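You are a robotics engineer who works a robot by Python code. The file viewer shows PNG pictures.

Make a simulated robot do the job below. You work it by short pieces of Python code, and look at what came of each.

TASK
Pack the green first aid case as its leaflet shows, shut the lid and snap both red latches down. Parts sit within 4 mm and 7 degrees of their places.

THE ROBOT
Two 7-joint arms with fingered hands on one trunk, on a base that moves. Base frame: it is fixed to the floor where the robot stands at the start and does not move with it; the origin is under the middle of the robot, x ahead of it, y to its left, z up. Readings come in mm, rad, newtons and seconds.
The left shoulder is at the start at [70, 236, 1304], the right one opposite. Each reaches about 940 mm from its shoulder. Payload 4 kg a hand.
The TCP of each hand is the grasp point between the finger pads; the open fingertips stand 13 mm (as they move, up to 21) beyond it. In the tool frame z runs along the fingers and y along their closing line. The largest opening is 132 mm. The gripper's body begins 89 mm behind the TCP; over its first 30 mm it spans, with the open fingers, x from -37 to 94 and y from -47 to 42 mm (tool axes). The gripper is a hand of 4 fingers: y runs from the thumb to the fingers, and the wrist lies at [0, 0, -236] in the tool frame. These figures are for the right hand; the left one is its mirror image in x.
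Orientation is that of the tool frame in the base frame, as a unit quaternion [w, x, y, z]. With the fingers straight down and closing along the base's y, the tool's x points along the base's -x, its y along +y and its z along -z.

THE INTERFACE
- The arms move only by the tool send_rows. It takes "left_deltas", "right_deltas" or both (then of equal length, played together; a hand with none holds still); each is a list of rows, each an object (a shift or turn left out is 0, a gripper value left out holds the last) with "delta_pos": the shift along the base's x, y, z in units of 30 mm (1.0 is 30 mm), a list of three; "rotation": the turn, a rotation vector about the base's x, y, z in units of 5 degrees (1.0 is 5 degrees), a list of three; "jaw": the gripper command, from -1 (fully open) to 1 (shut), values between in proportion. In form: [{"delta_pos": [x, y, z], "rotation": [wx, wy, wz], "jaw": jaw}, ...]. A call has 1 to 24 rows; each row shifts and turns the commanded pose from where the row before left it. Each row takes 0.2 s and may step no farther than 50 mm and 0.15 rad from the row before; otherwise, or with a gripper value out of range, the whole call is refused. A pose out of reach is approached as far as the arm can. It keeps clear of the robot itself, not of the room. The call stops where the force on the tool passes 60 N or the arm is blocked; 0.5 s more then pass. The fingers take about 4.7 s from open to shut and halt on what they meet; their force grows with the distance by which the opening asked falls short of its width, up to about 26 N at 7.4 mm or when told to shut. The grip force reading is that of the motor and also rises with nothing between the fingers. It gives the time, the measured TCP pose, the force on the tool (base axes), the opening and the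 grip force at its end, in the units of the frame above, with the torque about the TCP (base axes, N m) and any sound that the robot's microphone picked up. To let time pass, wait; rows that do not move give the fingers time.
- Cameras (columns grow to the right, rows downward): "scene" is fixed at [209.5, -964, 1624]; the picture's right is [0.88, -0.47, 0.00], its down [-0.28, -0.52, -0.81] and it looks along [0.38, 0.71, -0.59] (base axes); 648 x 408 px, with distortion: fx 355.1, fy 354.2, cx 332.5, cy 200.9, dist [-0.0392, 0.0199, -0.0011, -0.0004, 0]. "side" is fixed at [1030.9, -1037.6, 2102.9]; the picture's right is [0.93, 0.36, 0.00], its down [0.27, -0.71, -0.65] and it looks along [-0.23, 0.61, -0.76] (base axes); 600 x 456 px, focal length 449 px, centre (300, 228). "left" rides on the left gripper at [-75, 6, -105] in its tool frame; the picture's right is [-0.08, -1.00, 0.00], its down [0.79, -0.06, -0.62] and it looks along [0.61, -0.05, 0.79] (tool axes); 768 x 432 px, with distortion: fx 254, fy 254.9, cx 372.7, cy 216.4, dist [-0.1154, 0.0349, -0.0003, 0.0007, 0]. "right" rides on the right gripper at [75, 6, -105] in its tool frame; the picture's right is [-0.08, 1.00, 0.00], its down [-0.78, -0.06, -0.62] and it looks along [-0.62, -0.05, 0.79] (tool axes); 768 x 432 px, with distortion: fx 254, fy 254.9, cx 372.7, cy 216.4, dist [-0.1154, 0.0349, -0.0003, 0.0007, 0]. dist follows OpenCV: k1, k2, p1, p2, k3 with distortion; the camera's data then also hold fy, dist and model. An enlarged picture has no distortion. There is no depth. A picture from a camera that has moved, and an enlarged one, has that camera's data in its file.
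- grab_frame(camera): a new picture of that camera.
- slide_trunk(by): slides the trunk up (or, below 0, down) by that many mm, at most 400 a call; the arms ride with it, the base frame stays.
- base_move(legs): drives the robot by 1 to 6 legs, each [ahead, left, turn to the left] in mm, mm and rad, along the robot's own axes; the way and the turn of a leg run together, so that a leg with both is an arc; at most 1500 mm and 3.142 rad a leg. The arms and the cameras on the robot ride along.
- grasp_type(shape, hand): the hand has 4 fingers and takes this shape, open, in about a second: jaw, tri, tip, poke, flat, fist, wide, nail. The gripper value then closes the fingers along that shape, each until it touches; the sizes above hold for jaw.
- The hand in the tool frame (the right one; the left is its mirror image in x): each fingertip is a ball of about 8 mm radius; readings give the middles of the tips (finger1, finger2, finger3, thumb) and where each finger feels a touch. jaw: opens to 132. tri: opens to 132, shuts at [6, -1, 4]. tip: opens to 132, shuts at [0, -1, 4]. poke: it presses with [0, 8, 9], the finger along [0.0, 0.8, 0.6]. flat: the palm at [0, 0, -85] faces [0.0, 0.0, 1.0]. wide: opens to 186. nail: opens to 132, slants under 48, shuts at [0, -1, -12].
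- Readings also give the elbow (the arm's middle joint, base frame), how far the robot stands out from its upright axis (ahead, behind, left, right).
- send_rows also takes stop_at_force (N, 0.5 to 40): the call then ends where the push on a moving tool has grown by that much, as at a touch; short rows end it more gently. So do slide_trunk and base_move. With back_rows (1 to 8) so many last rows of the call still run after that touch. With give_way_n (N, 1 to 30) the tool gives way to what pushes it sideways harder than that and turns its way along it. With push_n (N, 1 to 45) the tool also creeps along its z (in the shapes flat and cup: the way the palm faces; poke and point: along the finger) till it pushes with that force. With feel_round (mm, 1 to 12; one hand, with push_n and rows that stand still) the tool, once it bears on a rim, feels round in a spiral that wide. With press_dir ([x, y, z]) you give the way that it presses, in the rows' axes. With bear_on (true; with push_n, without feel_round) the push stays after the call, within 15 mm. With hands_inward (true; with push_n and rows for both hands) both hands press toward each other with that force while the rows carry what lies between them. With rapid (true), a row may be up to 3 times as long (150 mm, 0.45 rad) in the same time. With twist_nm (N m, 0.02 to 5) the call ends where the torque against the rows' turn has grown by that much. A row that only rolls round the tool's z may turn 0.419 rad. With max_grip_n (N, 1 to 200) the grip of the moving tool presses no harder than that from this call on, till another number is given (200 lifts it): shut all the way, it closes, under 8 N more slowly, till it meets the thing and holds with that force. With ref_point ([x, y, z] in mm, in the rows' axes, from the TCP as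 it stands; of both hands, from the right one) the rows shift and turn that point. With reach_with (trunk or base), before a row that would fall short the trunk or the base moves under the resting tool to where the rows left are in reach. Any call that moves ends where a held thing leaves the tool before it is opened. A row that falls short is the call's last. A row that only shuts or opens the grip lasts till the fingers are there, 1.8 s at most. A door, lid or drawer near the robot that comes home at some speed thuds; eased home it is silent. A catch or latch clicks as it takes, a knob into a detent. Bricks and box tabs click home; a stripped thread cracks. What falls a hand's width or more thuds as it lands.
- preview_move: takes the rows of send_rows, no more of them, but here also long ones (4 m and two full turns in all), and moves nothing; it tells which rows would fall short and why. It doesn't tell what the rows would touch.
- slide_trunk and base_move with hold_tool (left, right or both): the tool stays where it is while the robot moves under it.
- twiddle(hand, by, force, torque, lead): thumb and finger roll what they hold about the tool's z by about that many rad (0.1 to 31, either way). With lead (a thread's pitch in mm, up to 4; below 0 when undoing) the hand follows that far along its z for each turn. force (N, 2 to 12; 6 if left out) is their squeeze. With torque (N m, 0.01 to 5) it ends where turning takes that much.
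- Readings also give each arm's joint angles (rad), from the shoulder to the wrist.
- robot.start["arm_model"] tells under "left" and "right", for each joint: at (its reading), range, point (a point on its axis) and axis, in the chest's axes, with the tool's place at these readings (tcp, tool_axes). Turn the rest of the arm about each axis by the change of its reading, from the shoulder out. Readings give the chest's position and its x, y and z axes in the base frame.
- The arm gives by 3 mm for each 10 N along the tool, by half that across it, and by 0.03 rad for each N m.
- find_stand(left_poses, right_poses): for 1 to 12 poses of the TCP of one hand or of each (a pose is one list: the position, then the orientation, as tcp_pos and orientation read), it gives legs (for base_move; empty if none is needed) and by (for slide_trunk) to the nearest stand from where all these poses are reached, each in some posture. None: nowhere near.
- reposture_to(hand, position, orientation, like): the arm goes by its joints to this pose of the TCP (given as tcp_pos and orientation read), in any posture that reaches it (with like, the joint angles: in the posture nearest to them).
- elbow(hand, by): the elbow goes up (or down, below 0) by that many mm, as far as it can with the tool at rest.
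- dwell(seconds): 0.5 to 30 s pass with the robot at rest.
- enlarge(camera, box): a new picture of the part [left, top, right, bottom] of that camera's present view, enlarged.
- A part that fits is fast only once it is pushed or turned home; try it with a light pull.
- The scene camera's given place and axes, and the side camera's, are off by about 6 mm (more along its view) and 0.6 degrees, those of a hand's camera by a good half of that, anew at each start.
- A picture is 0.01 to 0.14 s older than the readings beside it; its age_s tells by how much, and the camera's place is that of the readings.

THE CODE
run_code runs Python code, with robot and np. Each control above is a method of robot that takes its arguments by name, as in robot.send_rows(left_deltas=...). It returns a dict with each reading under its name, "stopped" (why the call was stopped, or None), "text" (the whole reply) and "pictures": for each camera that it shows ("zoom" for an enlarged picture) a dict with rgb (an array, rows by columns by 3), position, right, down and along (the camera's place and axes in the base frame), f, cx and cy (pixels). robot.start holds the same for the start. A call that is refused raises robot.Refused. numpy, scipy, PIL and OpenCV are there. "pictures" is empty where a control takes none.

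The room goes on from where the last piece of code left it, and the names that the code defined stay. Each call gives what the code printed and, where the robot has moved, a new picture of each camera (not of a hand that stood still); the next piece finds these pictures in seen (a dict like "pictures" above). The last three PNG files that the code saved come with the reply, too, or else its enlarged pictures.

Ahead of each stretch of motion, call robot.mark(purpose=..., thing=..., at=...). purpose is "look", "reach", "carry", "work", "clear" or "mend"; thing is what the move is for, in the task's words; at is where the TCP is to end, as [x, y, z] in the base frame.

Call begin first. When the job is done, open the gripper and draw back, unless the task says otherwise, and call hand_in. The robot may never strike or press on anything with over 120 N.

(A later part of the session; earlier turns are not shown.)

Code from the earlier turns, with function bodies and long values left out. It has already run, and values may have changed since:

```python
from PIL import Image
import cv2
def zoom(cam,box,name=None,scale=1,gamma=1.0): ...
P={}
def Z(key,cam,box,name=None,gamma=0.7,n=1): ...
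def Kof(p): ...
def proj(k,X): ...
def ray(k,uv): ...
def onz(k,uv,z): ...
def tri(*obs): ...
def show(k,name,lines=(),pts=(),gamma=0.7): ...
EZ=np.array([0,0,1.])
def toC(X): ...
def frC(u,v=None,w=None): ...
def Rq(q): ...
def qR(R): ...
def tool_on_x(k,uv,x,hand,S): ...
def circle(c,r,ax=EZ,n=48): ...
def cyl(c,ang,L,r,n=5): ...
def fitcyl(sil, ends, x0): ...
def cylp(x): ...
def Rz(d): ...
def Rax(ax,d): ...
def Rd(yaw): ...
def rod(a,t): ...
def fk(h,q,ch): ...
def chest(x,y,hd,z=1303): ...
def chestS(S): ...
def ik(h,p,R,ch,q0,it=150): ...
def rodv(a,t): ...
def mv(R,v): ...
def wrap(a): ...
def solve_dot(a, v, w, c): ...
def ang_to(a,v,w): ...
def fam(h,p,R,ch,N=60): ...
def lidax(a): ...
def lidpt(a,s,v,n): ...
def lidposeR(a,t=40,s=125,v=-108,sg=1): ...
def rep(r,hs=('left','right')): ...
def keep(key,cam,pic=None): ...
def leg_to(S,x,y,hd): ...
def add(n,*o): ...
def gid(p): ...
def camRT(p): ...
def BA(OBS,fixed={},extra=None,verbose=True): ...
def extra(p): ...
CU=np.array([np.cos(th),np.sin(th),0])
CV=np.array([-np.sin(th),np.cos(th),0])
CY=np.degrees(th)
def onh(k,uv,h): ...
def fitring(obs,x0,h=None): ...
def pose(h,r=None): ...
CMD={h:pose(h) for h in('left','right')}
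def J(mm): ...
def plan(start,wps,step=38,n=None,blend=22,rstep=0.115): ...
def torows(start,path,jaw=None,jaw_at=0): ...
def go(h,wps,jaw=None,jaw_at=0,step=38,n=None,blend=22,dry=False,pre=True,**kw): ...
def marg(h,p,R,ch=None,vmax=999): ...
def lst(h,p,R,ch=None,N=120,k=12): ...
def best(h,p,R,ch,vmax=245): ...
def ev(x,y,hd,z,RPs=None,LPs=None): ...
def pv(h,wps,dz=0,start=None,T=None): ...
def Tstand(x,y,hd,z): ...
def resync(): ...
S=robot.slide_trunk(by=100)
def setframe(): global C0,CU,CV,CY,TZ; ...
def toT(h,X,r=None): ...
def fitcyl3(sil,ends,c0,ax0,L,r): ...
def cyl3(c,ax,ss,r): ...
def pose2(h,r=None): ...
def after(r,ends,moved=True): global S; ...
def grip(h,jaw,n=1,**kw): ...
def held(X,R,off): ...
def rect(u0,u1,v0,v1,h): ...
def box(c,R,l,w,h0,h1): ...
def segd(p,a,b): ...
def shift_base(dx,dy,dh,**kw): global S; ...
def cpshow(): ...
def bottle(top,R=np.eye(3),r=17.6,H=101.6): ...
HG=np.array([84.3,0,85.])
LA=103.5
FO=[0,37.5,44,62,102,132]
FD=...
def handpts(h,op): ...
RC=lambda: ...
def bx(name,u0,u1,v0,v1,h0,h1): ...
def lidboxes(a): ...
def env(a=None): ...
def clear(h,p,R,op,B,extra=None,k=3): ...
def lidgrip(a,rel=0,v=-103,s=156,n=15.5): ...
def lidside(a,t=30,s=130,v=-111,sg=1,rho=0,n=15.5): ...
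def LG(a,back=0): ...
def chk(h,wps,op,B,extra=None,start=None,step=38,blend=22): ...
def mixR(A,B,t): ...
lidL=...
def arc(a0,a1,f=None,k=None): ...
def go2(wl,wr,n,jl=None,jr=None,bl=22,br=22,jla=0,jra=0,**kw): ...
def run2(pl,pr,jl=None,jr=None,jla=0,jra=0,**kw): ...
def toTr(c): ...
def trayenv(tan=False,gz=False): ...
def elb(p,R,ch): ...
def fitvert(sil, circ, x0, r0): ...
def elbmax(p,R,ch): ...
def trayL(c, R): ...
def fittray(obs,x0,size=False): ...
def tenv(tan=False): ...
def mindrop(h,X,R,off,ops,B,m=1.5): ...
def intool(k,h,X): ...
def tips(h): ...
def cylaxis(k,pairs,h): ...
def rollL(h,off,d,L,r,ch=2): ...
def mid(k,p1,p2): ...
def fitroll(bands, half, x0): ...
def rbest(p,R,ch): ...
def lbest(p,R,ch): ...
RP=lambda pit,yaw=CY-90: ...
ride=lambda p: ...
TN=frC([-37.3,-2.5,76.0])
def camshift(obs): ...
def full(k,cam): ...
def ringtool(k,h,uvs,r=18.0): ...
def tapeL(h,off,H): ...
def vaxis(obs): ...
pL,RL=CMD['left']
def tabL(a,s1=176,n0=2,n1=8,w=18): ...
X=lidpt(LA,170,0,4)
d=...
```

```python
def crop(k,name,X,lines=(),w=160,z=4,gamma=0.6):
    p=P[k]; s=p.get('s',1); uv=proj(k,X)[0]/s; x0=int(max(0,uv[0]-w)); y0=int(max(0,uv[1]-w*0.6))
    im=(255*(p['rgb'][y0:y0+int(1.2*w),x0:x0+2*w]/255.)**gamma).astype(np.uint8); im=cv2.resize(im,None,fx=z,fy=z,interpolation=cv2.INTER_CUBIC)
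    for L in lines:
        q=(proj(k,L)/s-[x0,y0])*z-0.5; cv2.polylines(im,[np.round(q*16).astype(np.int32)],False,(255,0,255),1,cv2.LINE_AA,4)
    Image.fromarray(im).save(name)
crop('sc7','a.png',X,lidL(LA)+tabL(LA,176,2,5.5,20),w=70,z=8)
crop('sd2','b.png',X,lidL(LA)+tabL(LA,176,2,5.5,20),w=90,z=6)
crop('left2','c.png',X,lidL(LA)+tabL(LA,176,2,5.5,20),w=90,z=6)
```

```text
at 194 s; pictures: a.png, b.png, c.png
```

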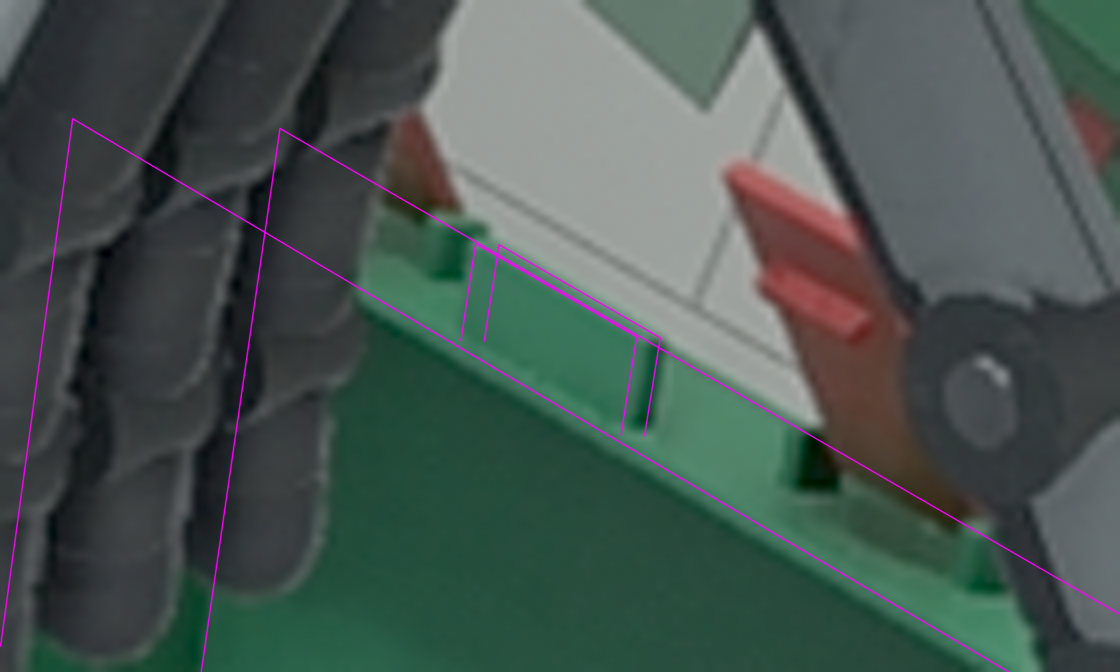

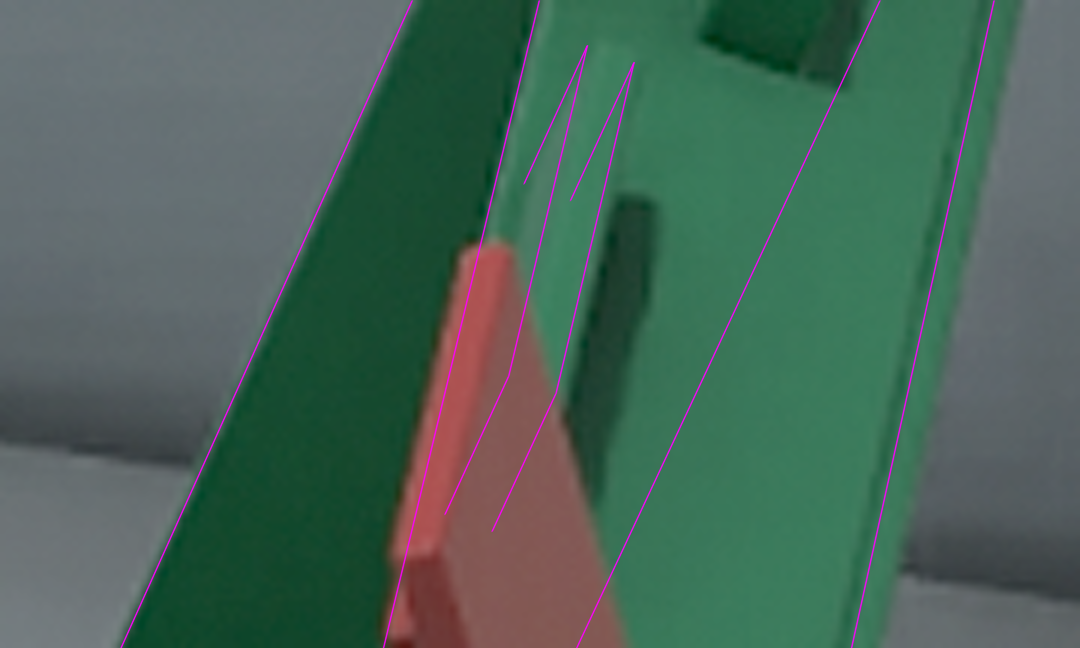

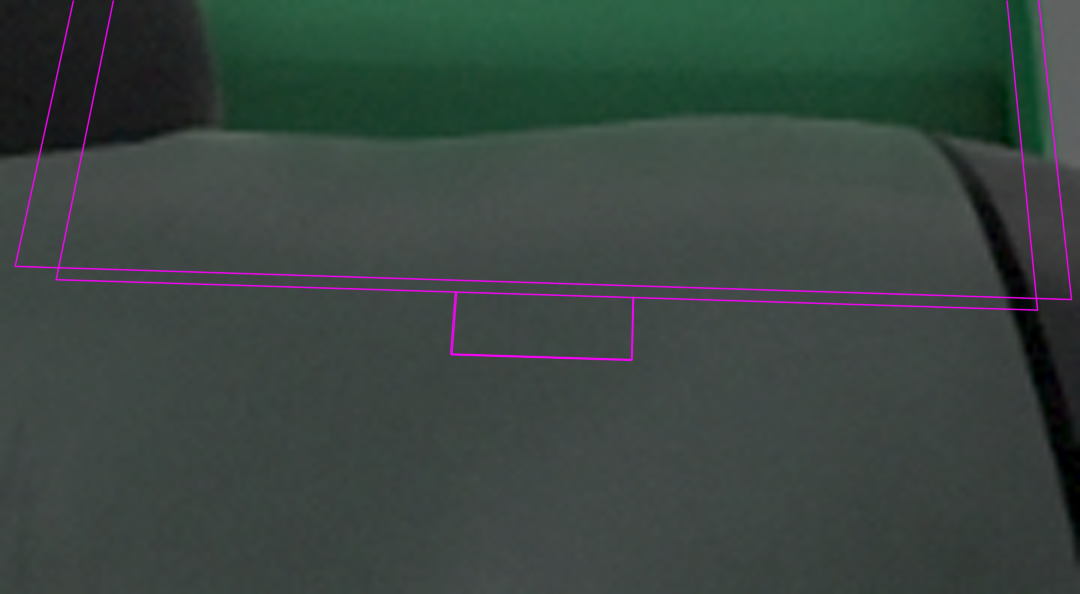

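```python
_lb=lidboxes
def lidboxes(a,_lb=_lb):
    d,n=lidax(a); B=[b for b in _lb(a) if b[0]!='tab']
    return B+[('tab',lidpt(a,170,0,4.25),np.c_[d,CV,n],np.array([6,20,1.75]))]
def dig(op,i): return np.array([0,np.interp(op,FO,FD[:,i]),np.interp(op,FO,FD[:,i+1])])
fing=lambda op:dig(op,4); thumb=lambda op:dig(op,10)
def TH(a): return np.interp(a,[0,42,66,103.5],[48,47,24,18])
def OP(a): return np.interp(a,[8,42,64],[84,42,13])
def LC(a):
    R=RP(TH(a)); op=OP(a)
    pf=held(lidpt(a,173.5,0,14.5),R,fing(op))[0]; pt=held(lidpt(a,np.interp(a,[10,45,64],[176.5,172.5,172.5]),0,np.interp(a,[0,30],[-8.3,-6.5])),R,thumb(op))[0]
    w=np.interp(a,[58,74],[0,1]); return (w*pf+(1-w)*pt,R)
def inlid(X,a):
    d,n=lidax(a); q=X-frC(HG); return np.array([q@d,q@n]).round(1)
chD=chestS(S); BT=tenv(True)
for a in[103.5,95,85,75,68,62,56,50,42,35,25,15,8,4,0]:
    p,R=LC(a); print(a,toC(p).round(),round(OP(a)),'f',inlid(p+R@fing(OP(a)),a),'t',inlid(p+R@thumb(OP(a)),a),clear('left',p,R,OP(a),env(a)+BT,None,3),lbest(p,R,chD))
pL,RL=CMD['left']; d,n=lidax(LA); ph=LC(LA)[0]+d*19+n*1
wl=[(pL+EZ*45,RL),(frC([25,0,215]),RP(8,CY+218)),(frC([50,0,268]),RP(16,CY+266)),(frC([95,0,272]),RP(18)),(ph,RP(18))]
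print(chk('left',wl,[42,42,35,28,28],env()+BT))
pp=go('left',wl,dry=True)
print(pv('left',wl+[LC(a) for a in(103.5,90,75,60,45,30,15,0)]))
```

```text
103.5 [124.  -0. 251.] 13 f [173.5  14.5] t [158.7 -12.4] [(0.5, 'tab', 'f2 dist'), (1.9, 'lid front', 'f1 dist'), (9.1, 'lid top', 'f2 dist')] (0.48, 0.08, 90)
95 [ 99.  -0. 257.] 13 f [173.5  14.5] t [162.2 -14. ] [(0.5, 'tab', 'f2 dist'), (1.9, 'lid front', 'f1 dist'), (9.1, 'lid top', 'f1 dist')] (0.53, 0.18, 119)
85 [ 69.  -0. 259.] 13 f [173.5  14.5] t [166.5 -15.4] [(0.5, 'tab', 'f2 dist'), (1.9, 'lid front', 'f1 dist'), (9.1, 'lid top', 'f1 dist')] (0.53, 0.28, 145)
75 [ 38.  -0. 255.] 13 f [173.5  14.5] t [170.9 -16.1] [(0.5, 'tab', 'f2 dist'), (1.9, 'lid front', 'f2 dist'), (9.0, 'lid top', 'f1 dist')] (0.53, 0.37, 167)
68 [ 21.  -0. 251.] 13 f [172.9  18.1] t [173.5 -12.6] [(1.3, 'lid front', 'f2 dist'), (4.1, 'tab', 'f2 dist'), (5.9, 'lid top', 'f3 dist')] (0.53, 0.43, 178)
62 [  9.   0. 245.] 16 f [171.5  23.7] t [173.2  -9.6] [(-0.1, 'lid front', 'f2 dist'), (1.3, 'lid top', 'f2 dist'), (3.1, 'tab', 't dist')] (0.58, 0.49, 192)
56 [ -1.  -0. 239.] 24 f [170.4  34.4] t [172.5  -6.5] [(-0.8, 'lid front', 'f2 dist'), (-0.8, 'lid top', 'f1 dist'), (0.0, 'tab', 't dist')] (0.56, 0.61, 206)
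50 [-14.  -0. 231.] 31 f [169.8  42.1] t [172.5  -6.5] [(0.0, 'tab', 't dist'), (2.0, 'lid front', 't dist'), (3.9, 'lid top', 'f3 dist')] (0.49, 0.73, 218)
42 [-30.   0. 220.] 42 f [169.4  52.5] t [172.8  -6.5] [(-0.0, 'tab', 't dist'), (2.3, 'lid front', 't dist'), (13.3, 'lid top', 'f1 dist')] (0.41, 0.61, 228)
35 [-40.  -0. 207.] 51 f [162.2  60.5] t [173.6  -6.5] [(-0.0, 'tab', 't dist'), (3.0, 'lid front', 't dist'), (20.5, 'lid top', 'f1 dist')] (0.4, 0.61, 229)
25 [-52.   0. 185.] 63 f [148.8  69.5] t [174.8  -6.8] [(0.3, 'tab', 't dist'), (4.1, 'lid front', 't dist'), (28.0, 'lid top', 't dist')] (0.41, 0.64, 229)
15 [-58.   0. 161.] 75 f [131.1  75.1] t [175.9  -7.4] [(0.5, 'tab', 't dist'), (5.4, 'lid front', 't dist'), (29.0, 'lid top', 't dist')] (0.43, 0.66, 227)
8 [-59.  -0. 143.] 84 f [116.8  76.3] t [176.5  -7.8] [(0.4, 'tab', 't dist'), (6.1, 'lid front', 't dist'), (11.8, 'front', 't dist')] (0.47, 0.64, 224)
4 [-59.   0. 130.] 84 f [111.2  71.8] t [176.5  -8.1] [(0.4, 'tab', 't dist'), (4.7, 'front', 't dist'), (6.2, 'lid front', 't dist')] (0.5, 0.67, 221)
0 [-59.   0. 118.] 84 f [105.9  66.9] t [176.5  -8.3] [(0.2, 'tab', 't dist'), (3.9, 'front', 't dist'), (6.3, 'lid front', 't dist')] (0.53, 0.59, 218)
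[(8.9, ('tab', 'f2 dist'), 56), (10.6, ('bcap', 'f3 mid'), 0), (11.5, ('tab', 't dist'), 59), (13.1, ('handle', 't dist'), 1), (13.8, ('lid front', 't dist'), 58)]
PREVIEW every row is in reach
left fingertips at the last pose, as now bent (base frame): [[825.0, 402.0, 1093.0], [823.0, 425.0, 1093.0], [820.0, 448.0, 1092.0], [766.0, 418.0, 1076.0]]
[[ 37.  -2. 112.]
 [ 37.  -2. 130.]
 [ 36.  -2. 149.]
 [ 35.  -2. 159.]
 [ 34.  -2. 166.]
 [ 32.  -1. 174.]
 [ 31.  -1. 181.]
 [ 30.  -1. 189.]
 [ 28.  -1. 196.]
 [ 27.  -0. 204.]
 [ 26.  -0. 211.]
 [ 27.  -0. 218.]
 [ 30.  -0. 225.]
 [ 33.   0. 232.]
 [ 36.   0. 239.]
 [ 39.  -0. 246.]
 [ 43.  -0. 252.]
 [ 46.   0. 259.]
 [ 53.   0. 266.]
 [ 77.   0. 270.]
 [105.  -0. 270.]
 [123.   0. 269.]
 [129.  -0. 269.]]
every row is in reach
at 194 s; pictures: scene, side
```

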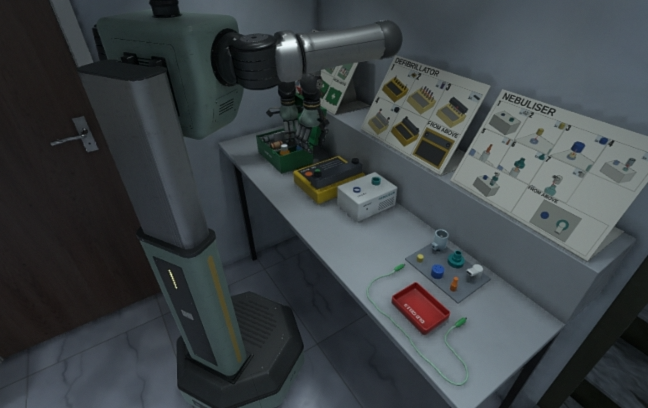

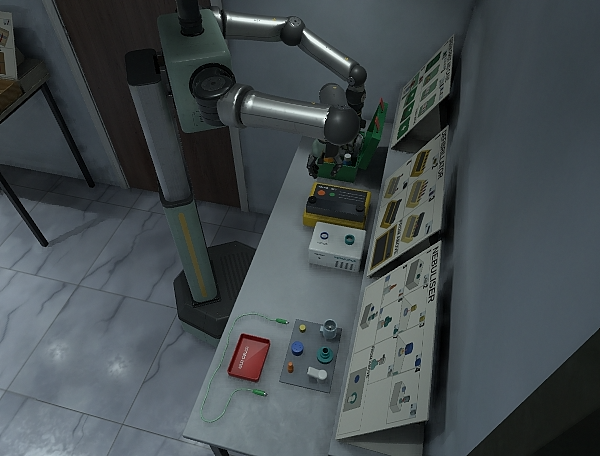

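```python
def TH(a): return np.interp(a,[0,42,50,66,103.5],[48,48,44,29,18])
robot.mark(purpose='reach',thing='lid',at=LC(LA)[0].tolist())
wl=[(pL+EZ*45,RL),(frC([25,0,215]),RP(8,CY+218)),(frC([52,0,271]),RP(16,CY+266)),(frC([97,0,276]),RP(18)),(ph,RP(18))]
go('left',wl,n=21,jaw=J(26),jaw_at=5)
Z('l','left',(250,100,520,300),gamma=0.55); show('l','a.png',tabL(LA,176,2.5,6,20),gamma=0.55)
Z('sd','side',(358,88,400,128),n=3); show('sd','b.png',tabL(LA,176,2.5,6,20)+[circle(t,8,np.array(P['sd']['along'])) for t in tips('left')],gamma=0.6)
Z('r','right',(290,255,430,355),'c.png',gamma=0.6)
```

```text
left err [-1.09  0.96  0.56] [-0.23 -0.19 -0.37]
t 198.2 stopped: None {}
left [ 793.5  424.2 1089.8] C [128.49   1.94 269.51] ypr [-83.8   -0.25  18.16] F [0.2, -0.5, -0.4] M [0.01, -0.04, 0.01] open 25.7 gf 0.1
   q [1.588, 0.126, -1.637, 1.093, -1.229, -0.084, 1.983] elbowC [-241.51   92.2   584.61] tips [[-22.9, 20.2, 5.7], [0.6, 21.0, 4.5], [22.9, 20.1, 4.4], [-0.2, -23.0, 4.3]] {}
at 198 s; pictures: scene, left, side, a.png, b.png, c.png
```

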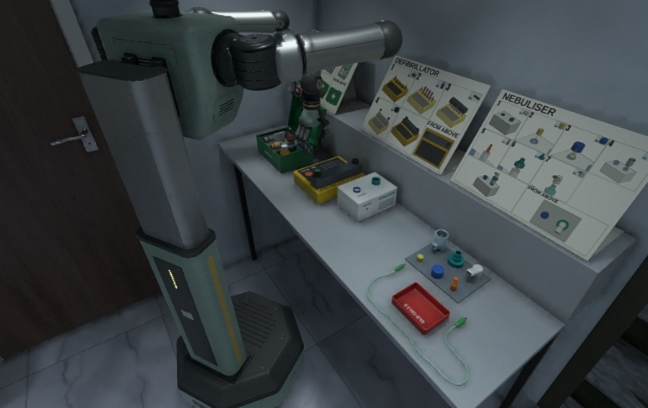

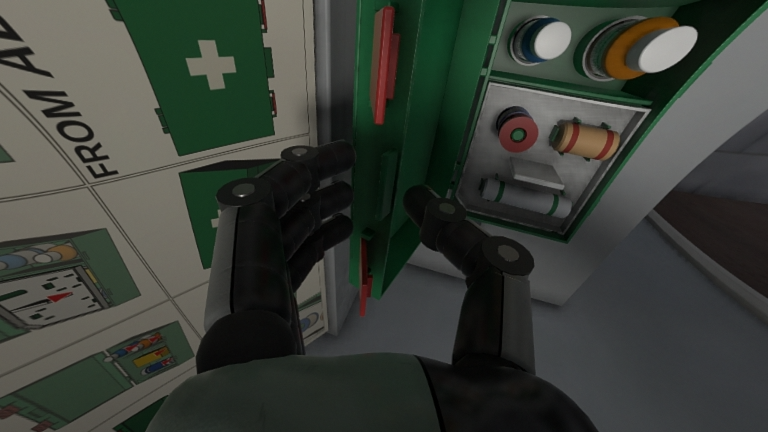

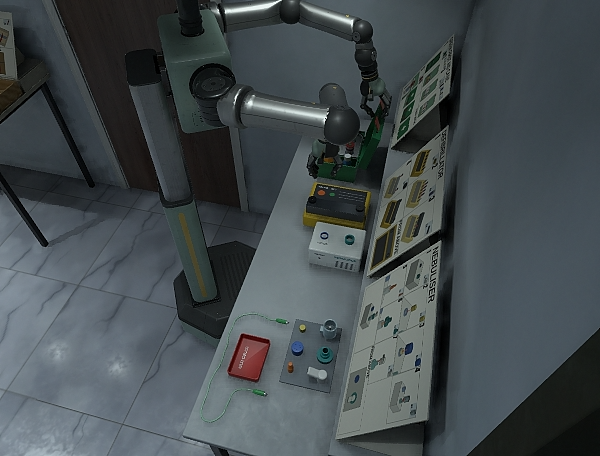

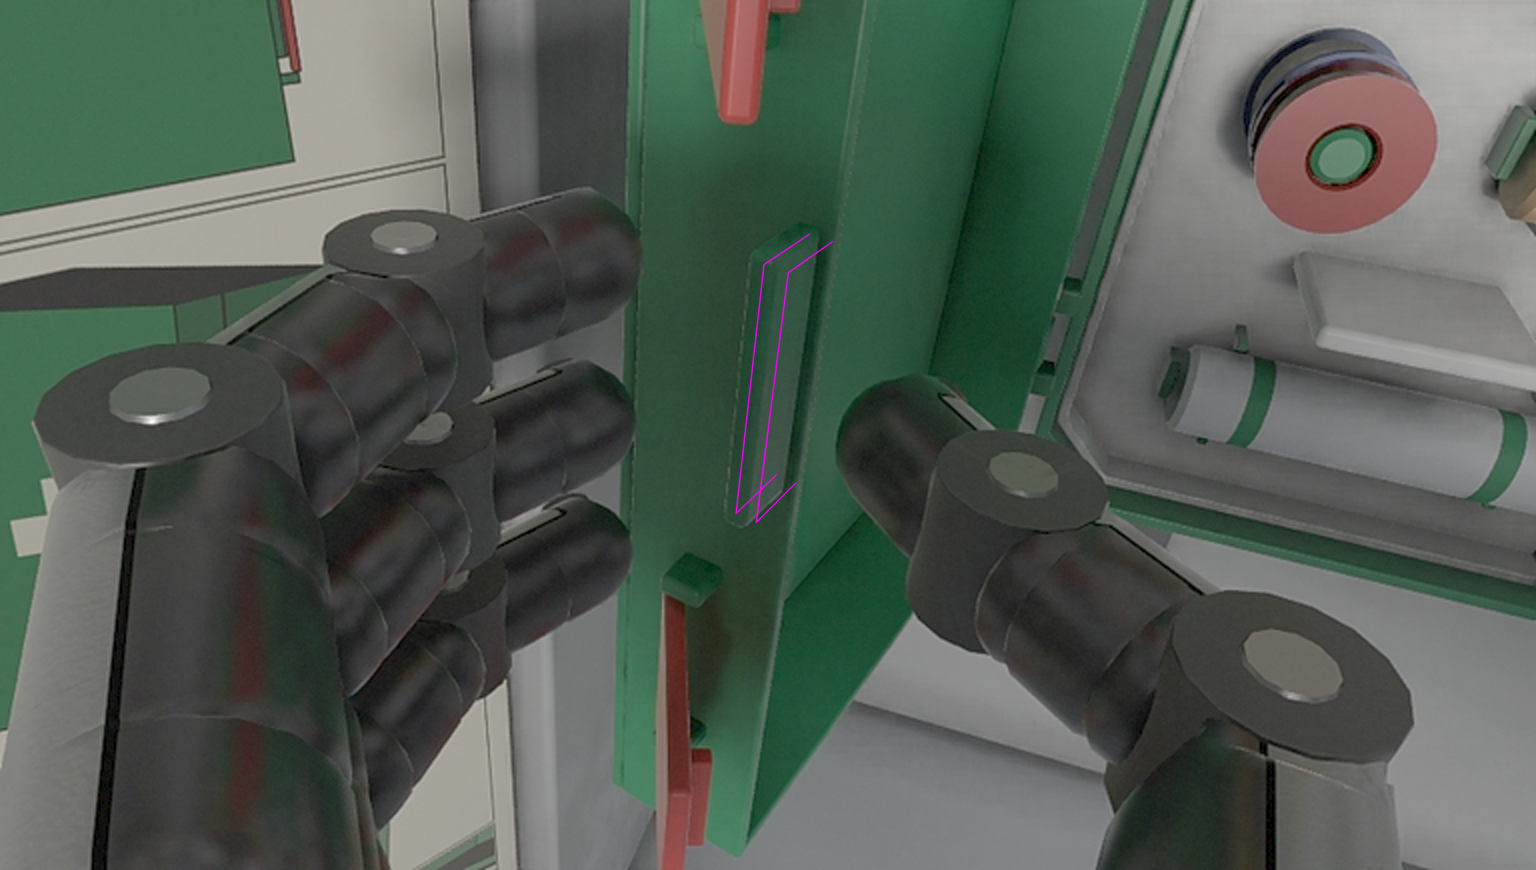

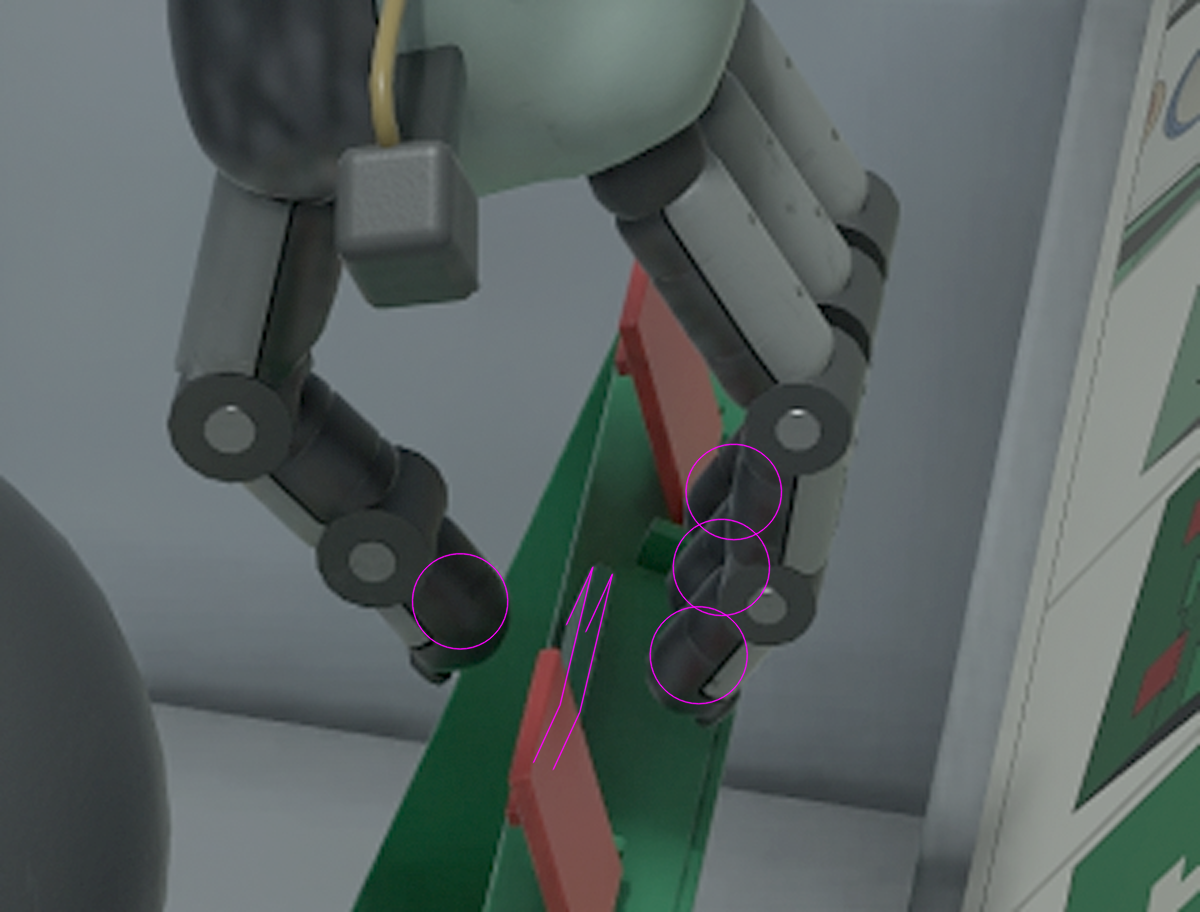

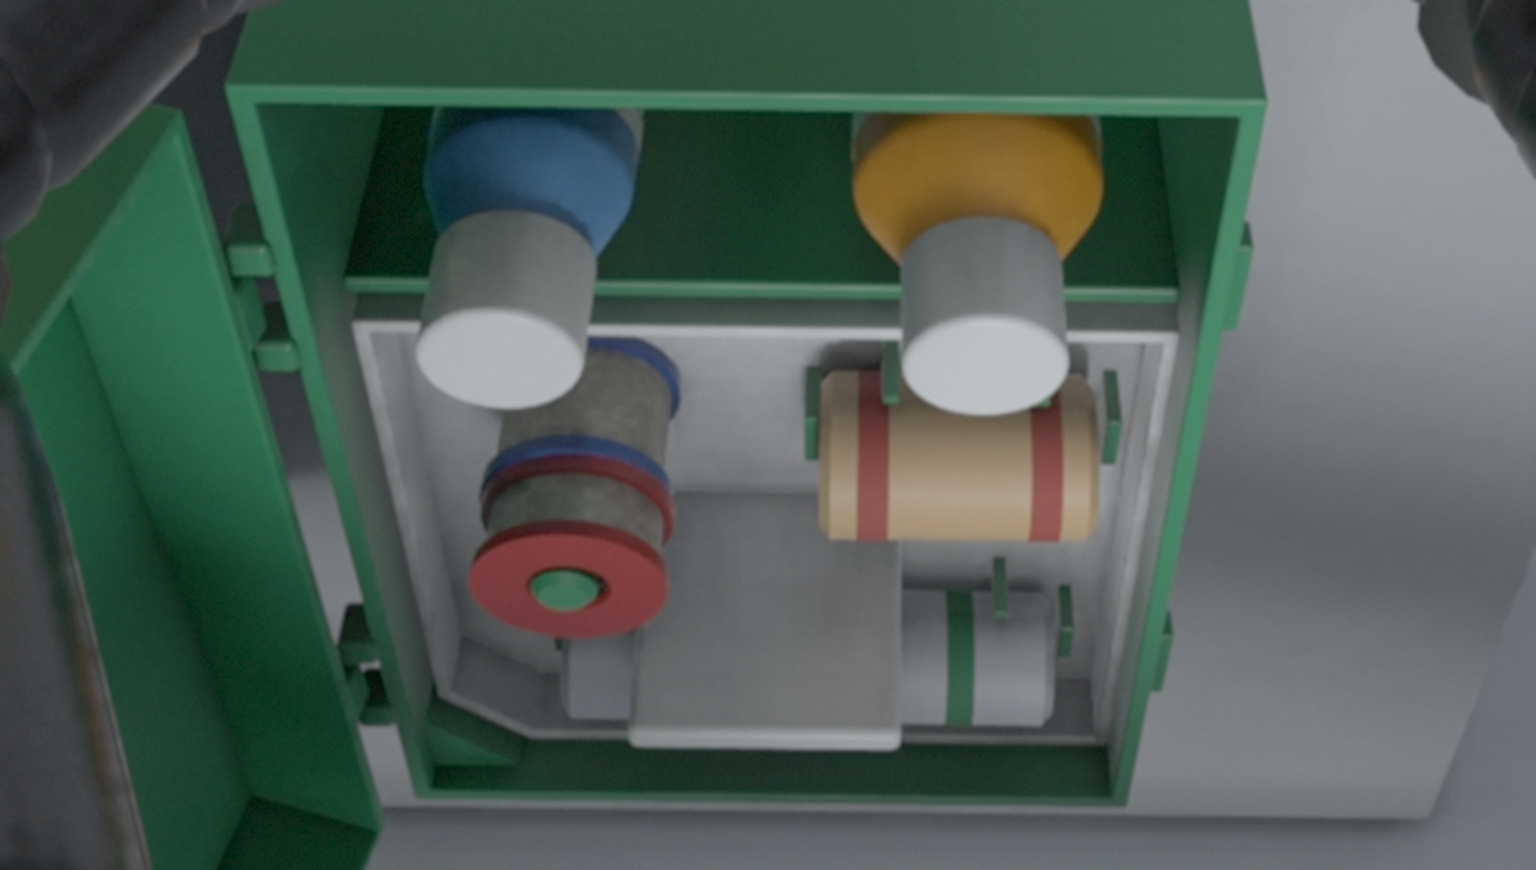

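```python
Z('lf','left',(0,0,330,432),'a.png',gamma=0.55,n=2)
Z('lc','left',(430,0,730,260),'b.png',gamma=0.55,n=2)
Z('ls','side',(388,30,460,155),'c.png',gamma=0.7,n=3)
s,e=camshift([('l',(763,262),lidpt(LA,176,-20,4.25)),('l',(737,522),lidpt(LA,176,20,4.25)),('l',(740,857),lidpt(LA,163.6,119.4,0)),('l',(1342,158),frC([35,-2.3,102.7]))])
tcam=intool('l','left',TN)[1]; Rh=pose('left')[1]; print(s,e,toC(tcam+s),toC(CMD['left'][0]),inlid(tcam+s,LA),inlid(CMD['left'][0],LA))
```

```text
[-1.54  0.82 -1.06] [0.1, 1.1, 0.8, 0.5] [126.57   1.2  268.38] [128.74   0.54 269.2 ] [188.2  -1.7] [189.5   0.2]
at 198 s; pictures: a.png, b.png, c.png
```

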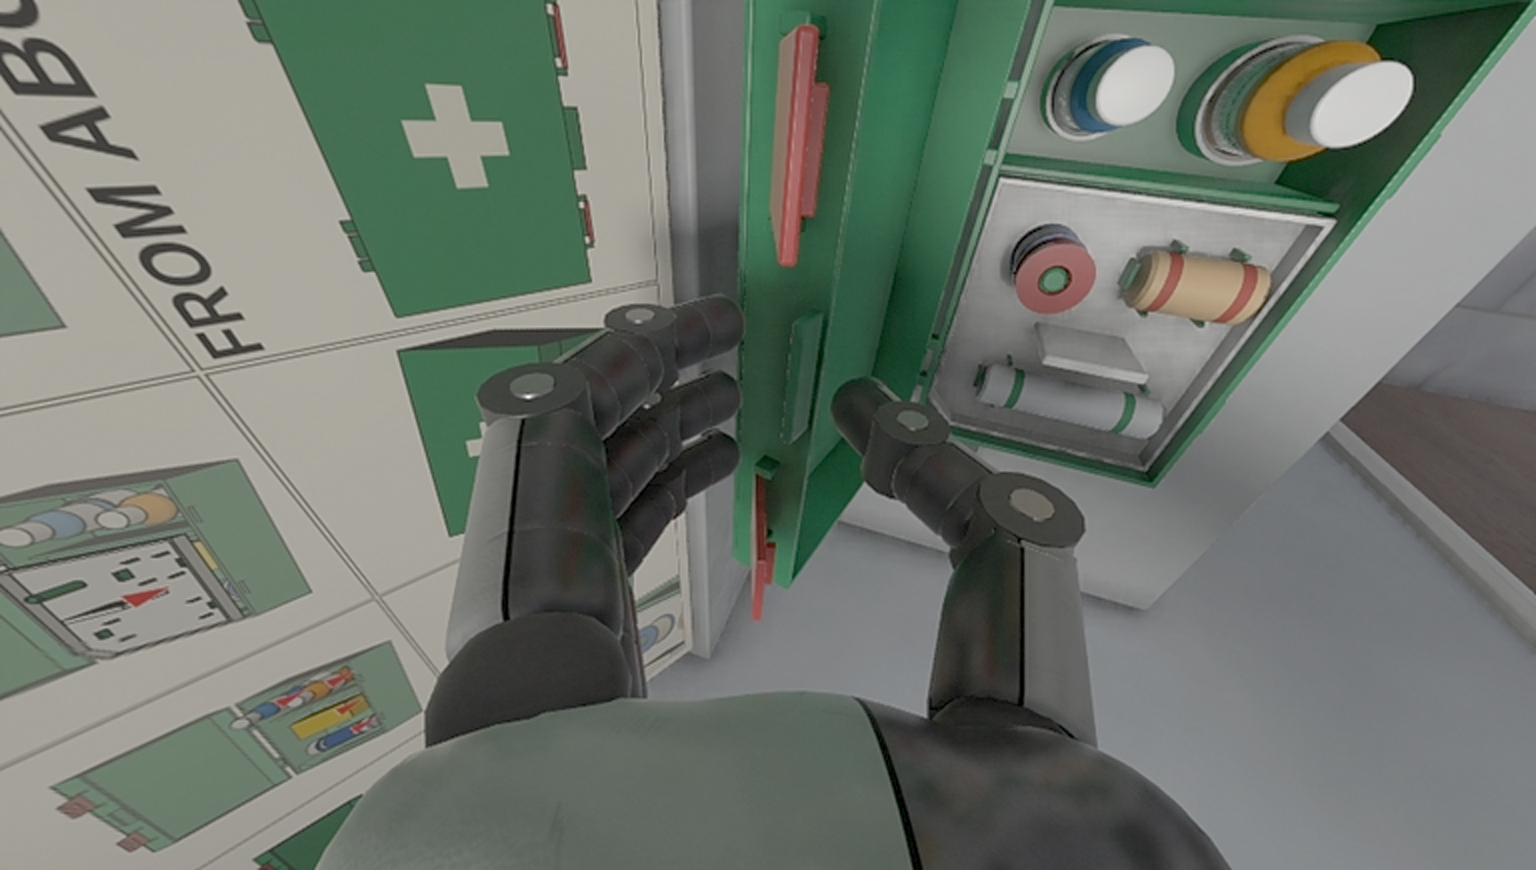

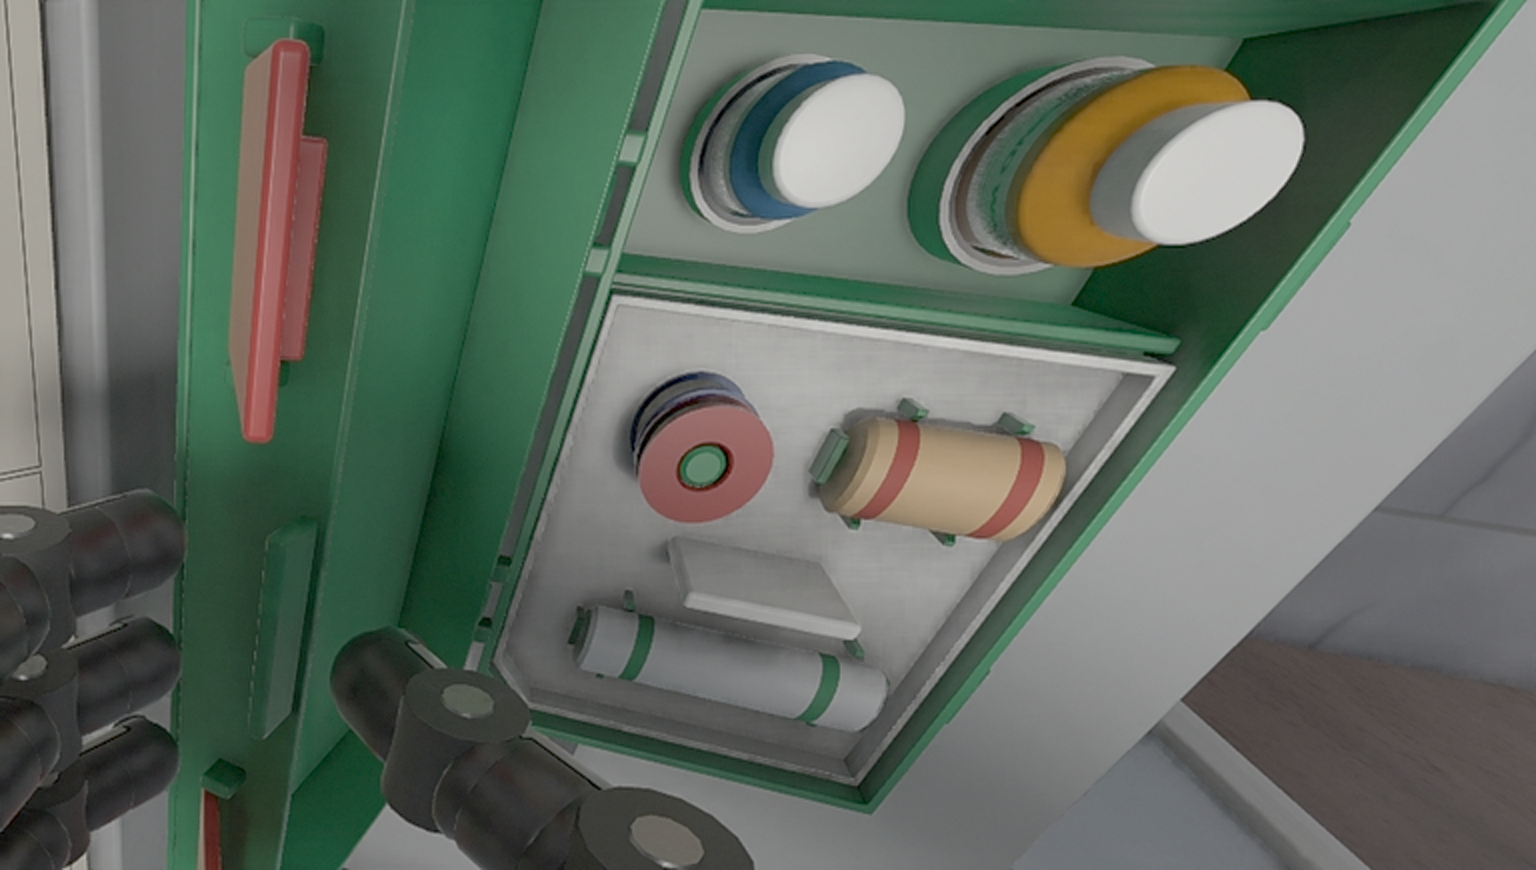

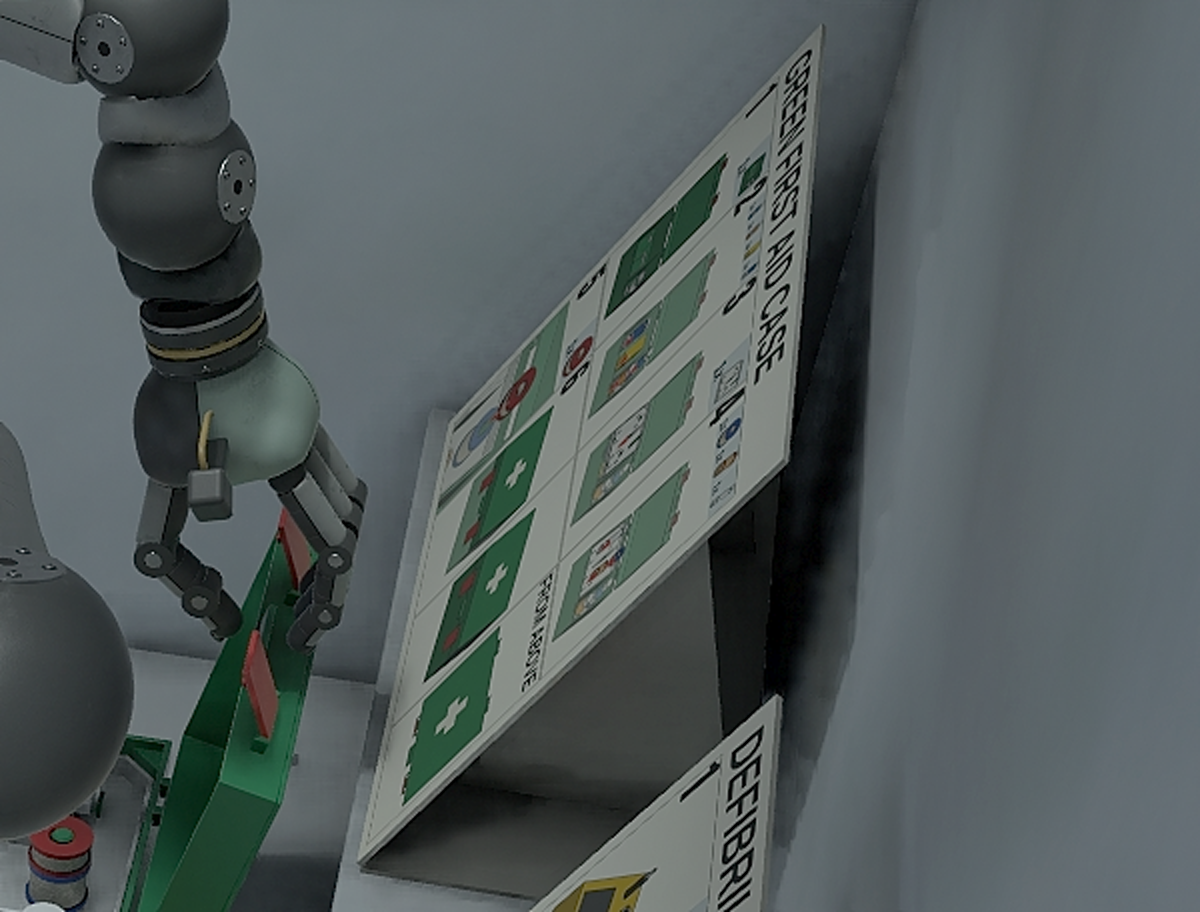

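```python
d,n=lidax(LA); BI=d*1.2+n*1.5
def LCb(a): p,R=LC(a); return (p+BI*np.interp(a,[30,103.5],[0.3,1]),R)
go('left',[LCb(LA)],n=4,jaw=J(13.5),jaw_at=2,stop_at_force=4)
Z('l','left',(250,100,520,300),gamma=0.55); show('l','a.png',gamma=0.55)
Z('sd','side',(358,88,400,128),'b.png',n=3,gamma=0.6)
```

```text
left err [-0.18 -1.21  0.26] [-0.   -0.34  0.31]
t 199.6 stopped: None {}
left [ 790.7  421.5 1072.1] C [125.4   -0.43 251.81] ypr [-83.11  -0.04  18.33] F [1.9, 1.1, 1.3] M [0.02, -0.07, -0.03] open 15.2 gf 0.1
   q [1.573, 0.133, -1.67, 1.119, -1.19, -0.094, 2.011] elbowC [-242.21   93.08  576.41] tips [[-23.3, 14.8, 4.3], [-0.1, 15.2, 5.3], [22.9, 15.2, 4.3], [0.4, -14.8, 2.5]] {'left_touch': [[-21.7, 13.7, 13.5], [1.9, 13.9, 14.5], [24.9, 14.7, 13.8], None]}
at 200 s; pictures: scene, left, side, a.png, b.png
```

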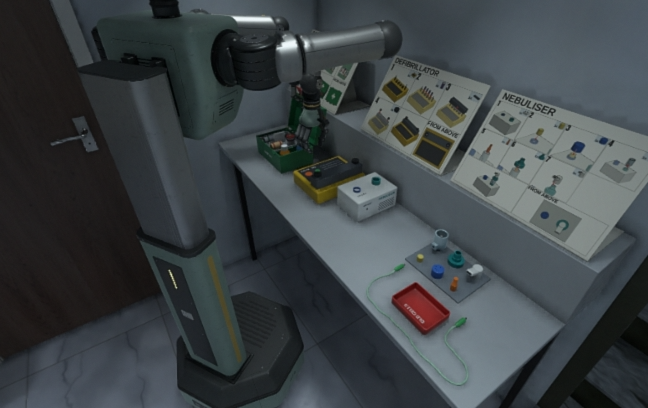

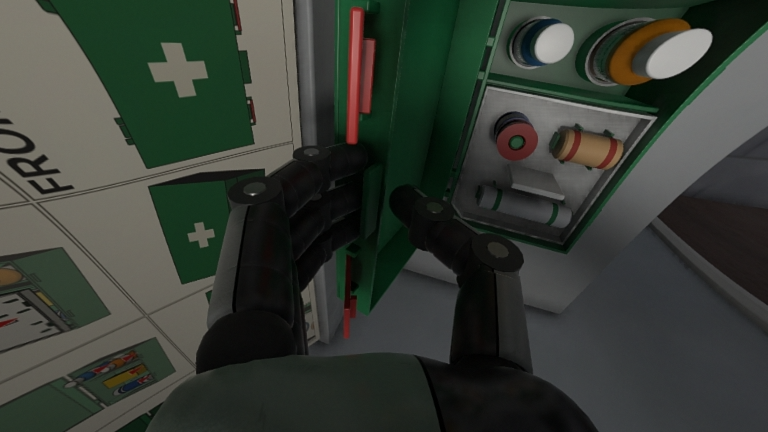

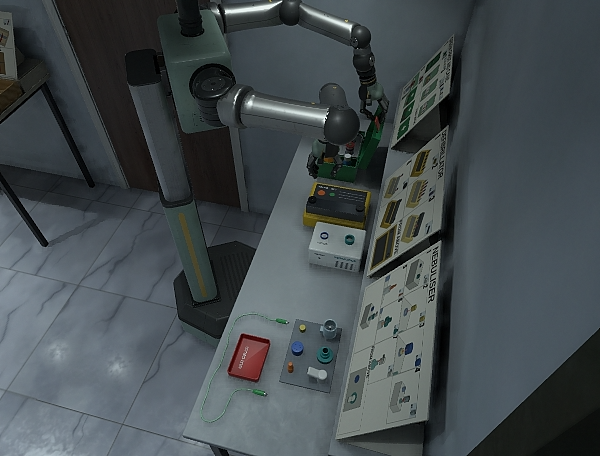

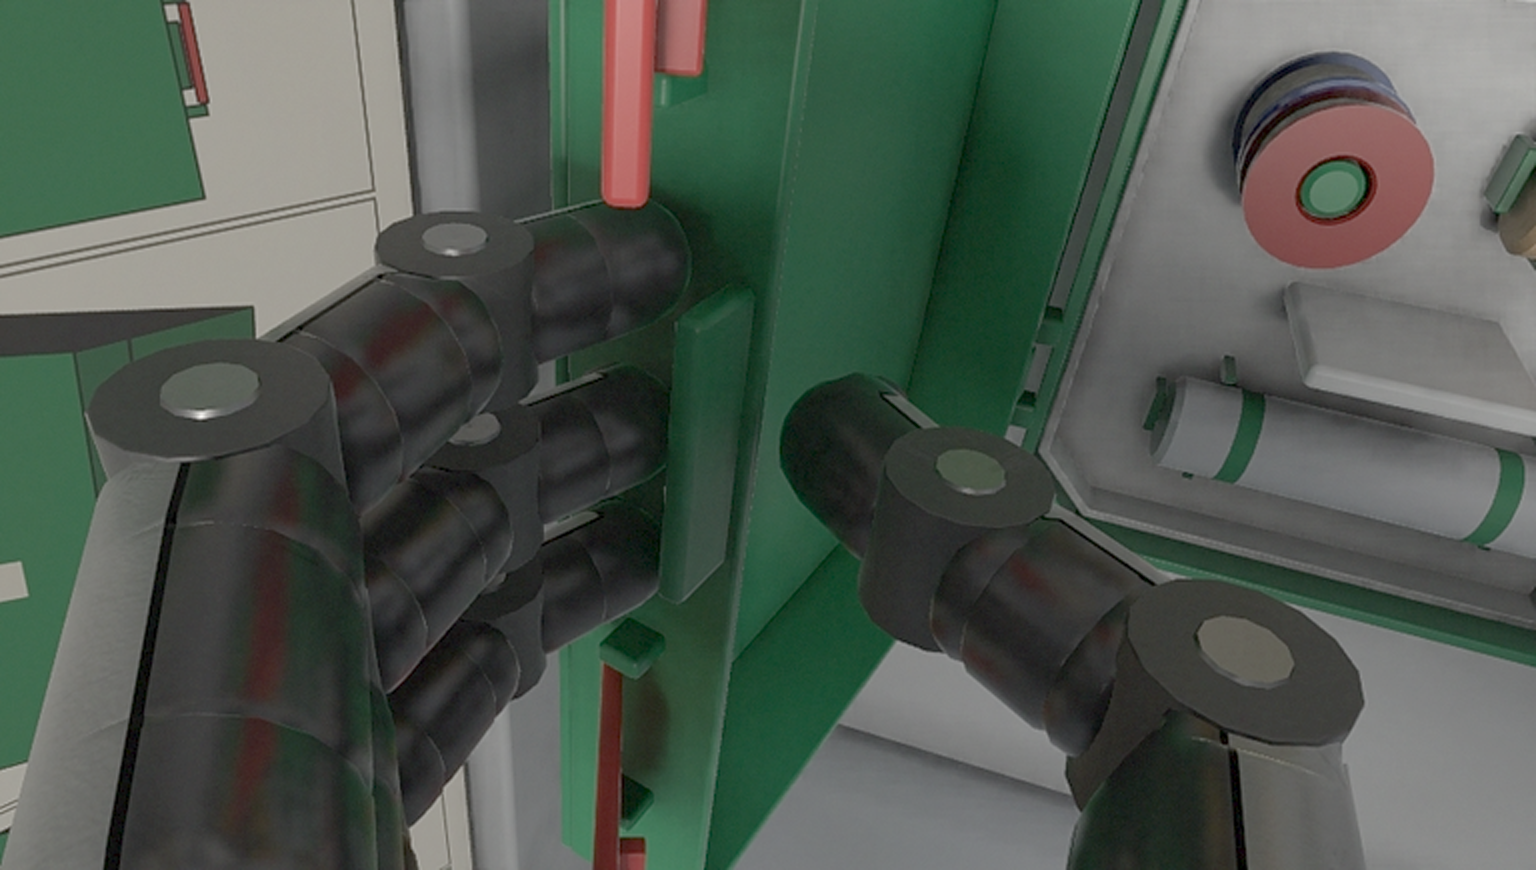

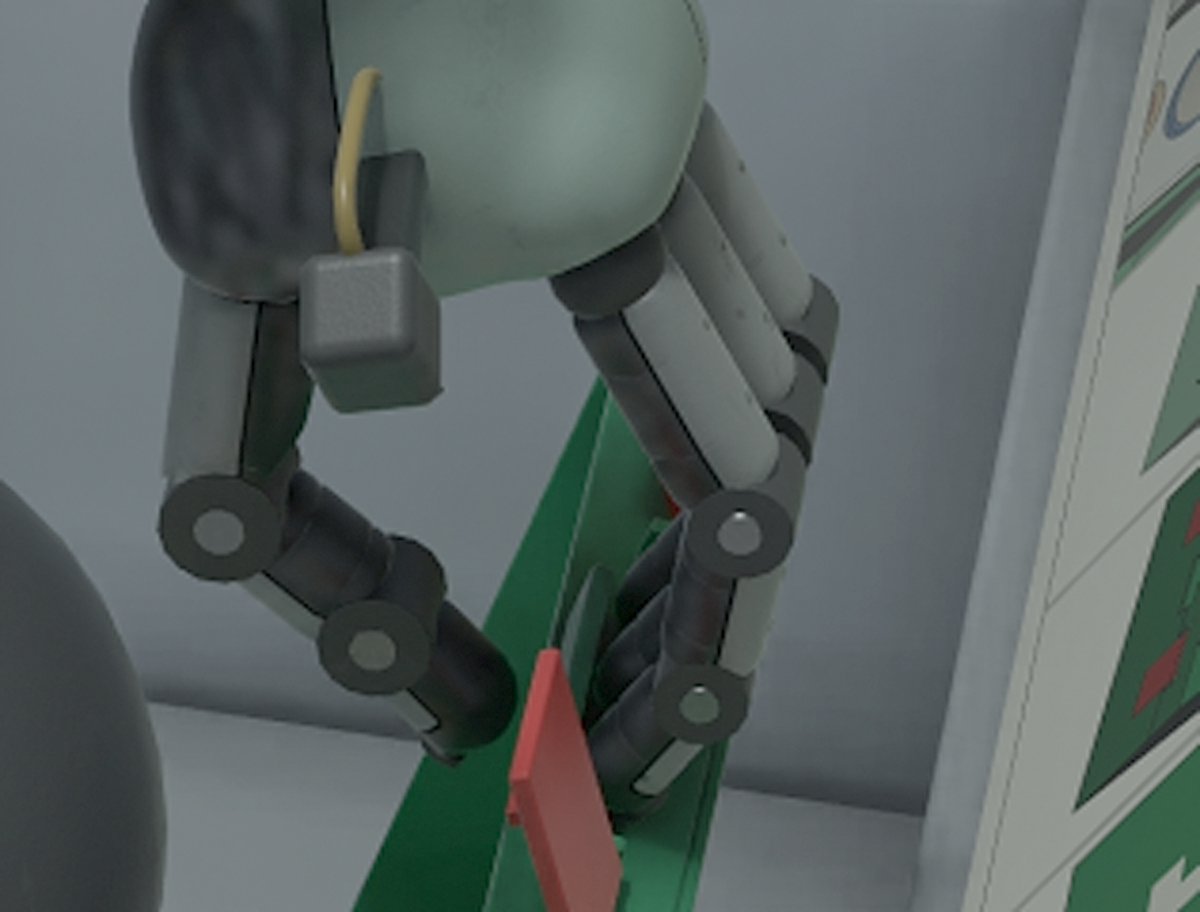

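```python
def LC(a):
    R=RP(TH(a)); op=OP(a)
    pf=held(lidpt(a,np.interp(a,[75,103.5],[175,173.3]),0,14.5),R,fing(op))[0]; pt=held(lidpt(a,np.interp(a,[10,45,64],[176.5,173.5,173]),0,np.interp(a,[0,30],[-8.3,-6.5])),R,thumb(op))[0]
    w=np.interp(a,[58,74],[0,1]); return (w*pf+(1-w)*pt,R)
BI=d*2.2+n*1.5
robot.mark(purpose='work',thing='lid',at=LC(0)[0].tolist())
go('left',[LCb(a) for a in np.linspace(102,66,19)],n=10,blend=2)
Z('l','left',(250,100,520,300),'a.png',gamma=0.55)
Z('sd','side',(330,85,385,135),'b.png',n=3,gamma=0.6)
Z('sc','scene',(255,80,320,130),'c.png',n=3,gamma=0.6)
```

```text
left err [-0.54 -1.21  0.53] [0.   0.04 0.21]
t 202.6 stopped: None {}
left [ 683.   408.7 1071.8] C [ 16.94  -0.81 251.51] ypr [-83.22   0.01  28.96] F [0.4, -0.1, 0.0] M [0.0, -0.01, 0.0] open 13.7 gf 0.1
   q [1.503, 0.539, -1.637, 1.845, -1.096, -0.422, 2.231] elbowC [-343.36  190.21  559.51] tips [[-23.3, 14.8, 4.3], [-0.1, 15.2, 5.3], [22.8, 14.1, 5.0], [0.3, -15.9, 2.6]] {}
at 203 s; pictures: scene, left, side, a.png, b.png, c.png
```

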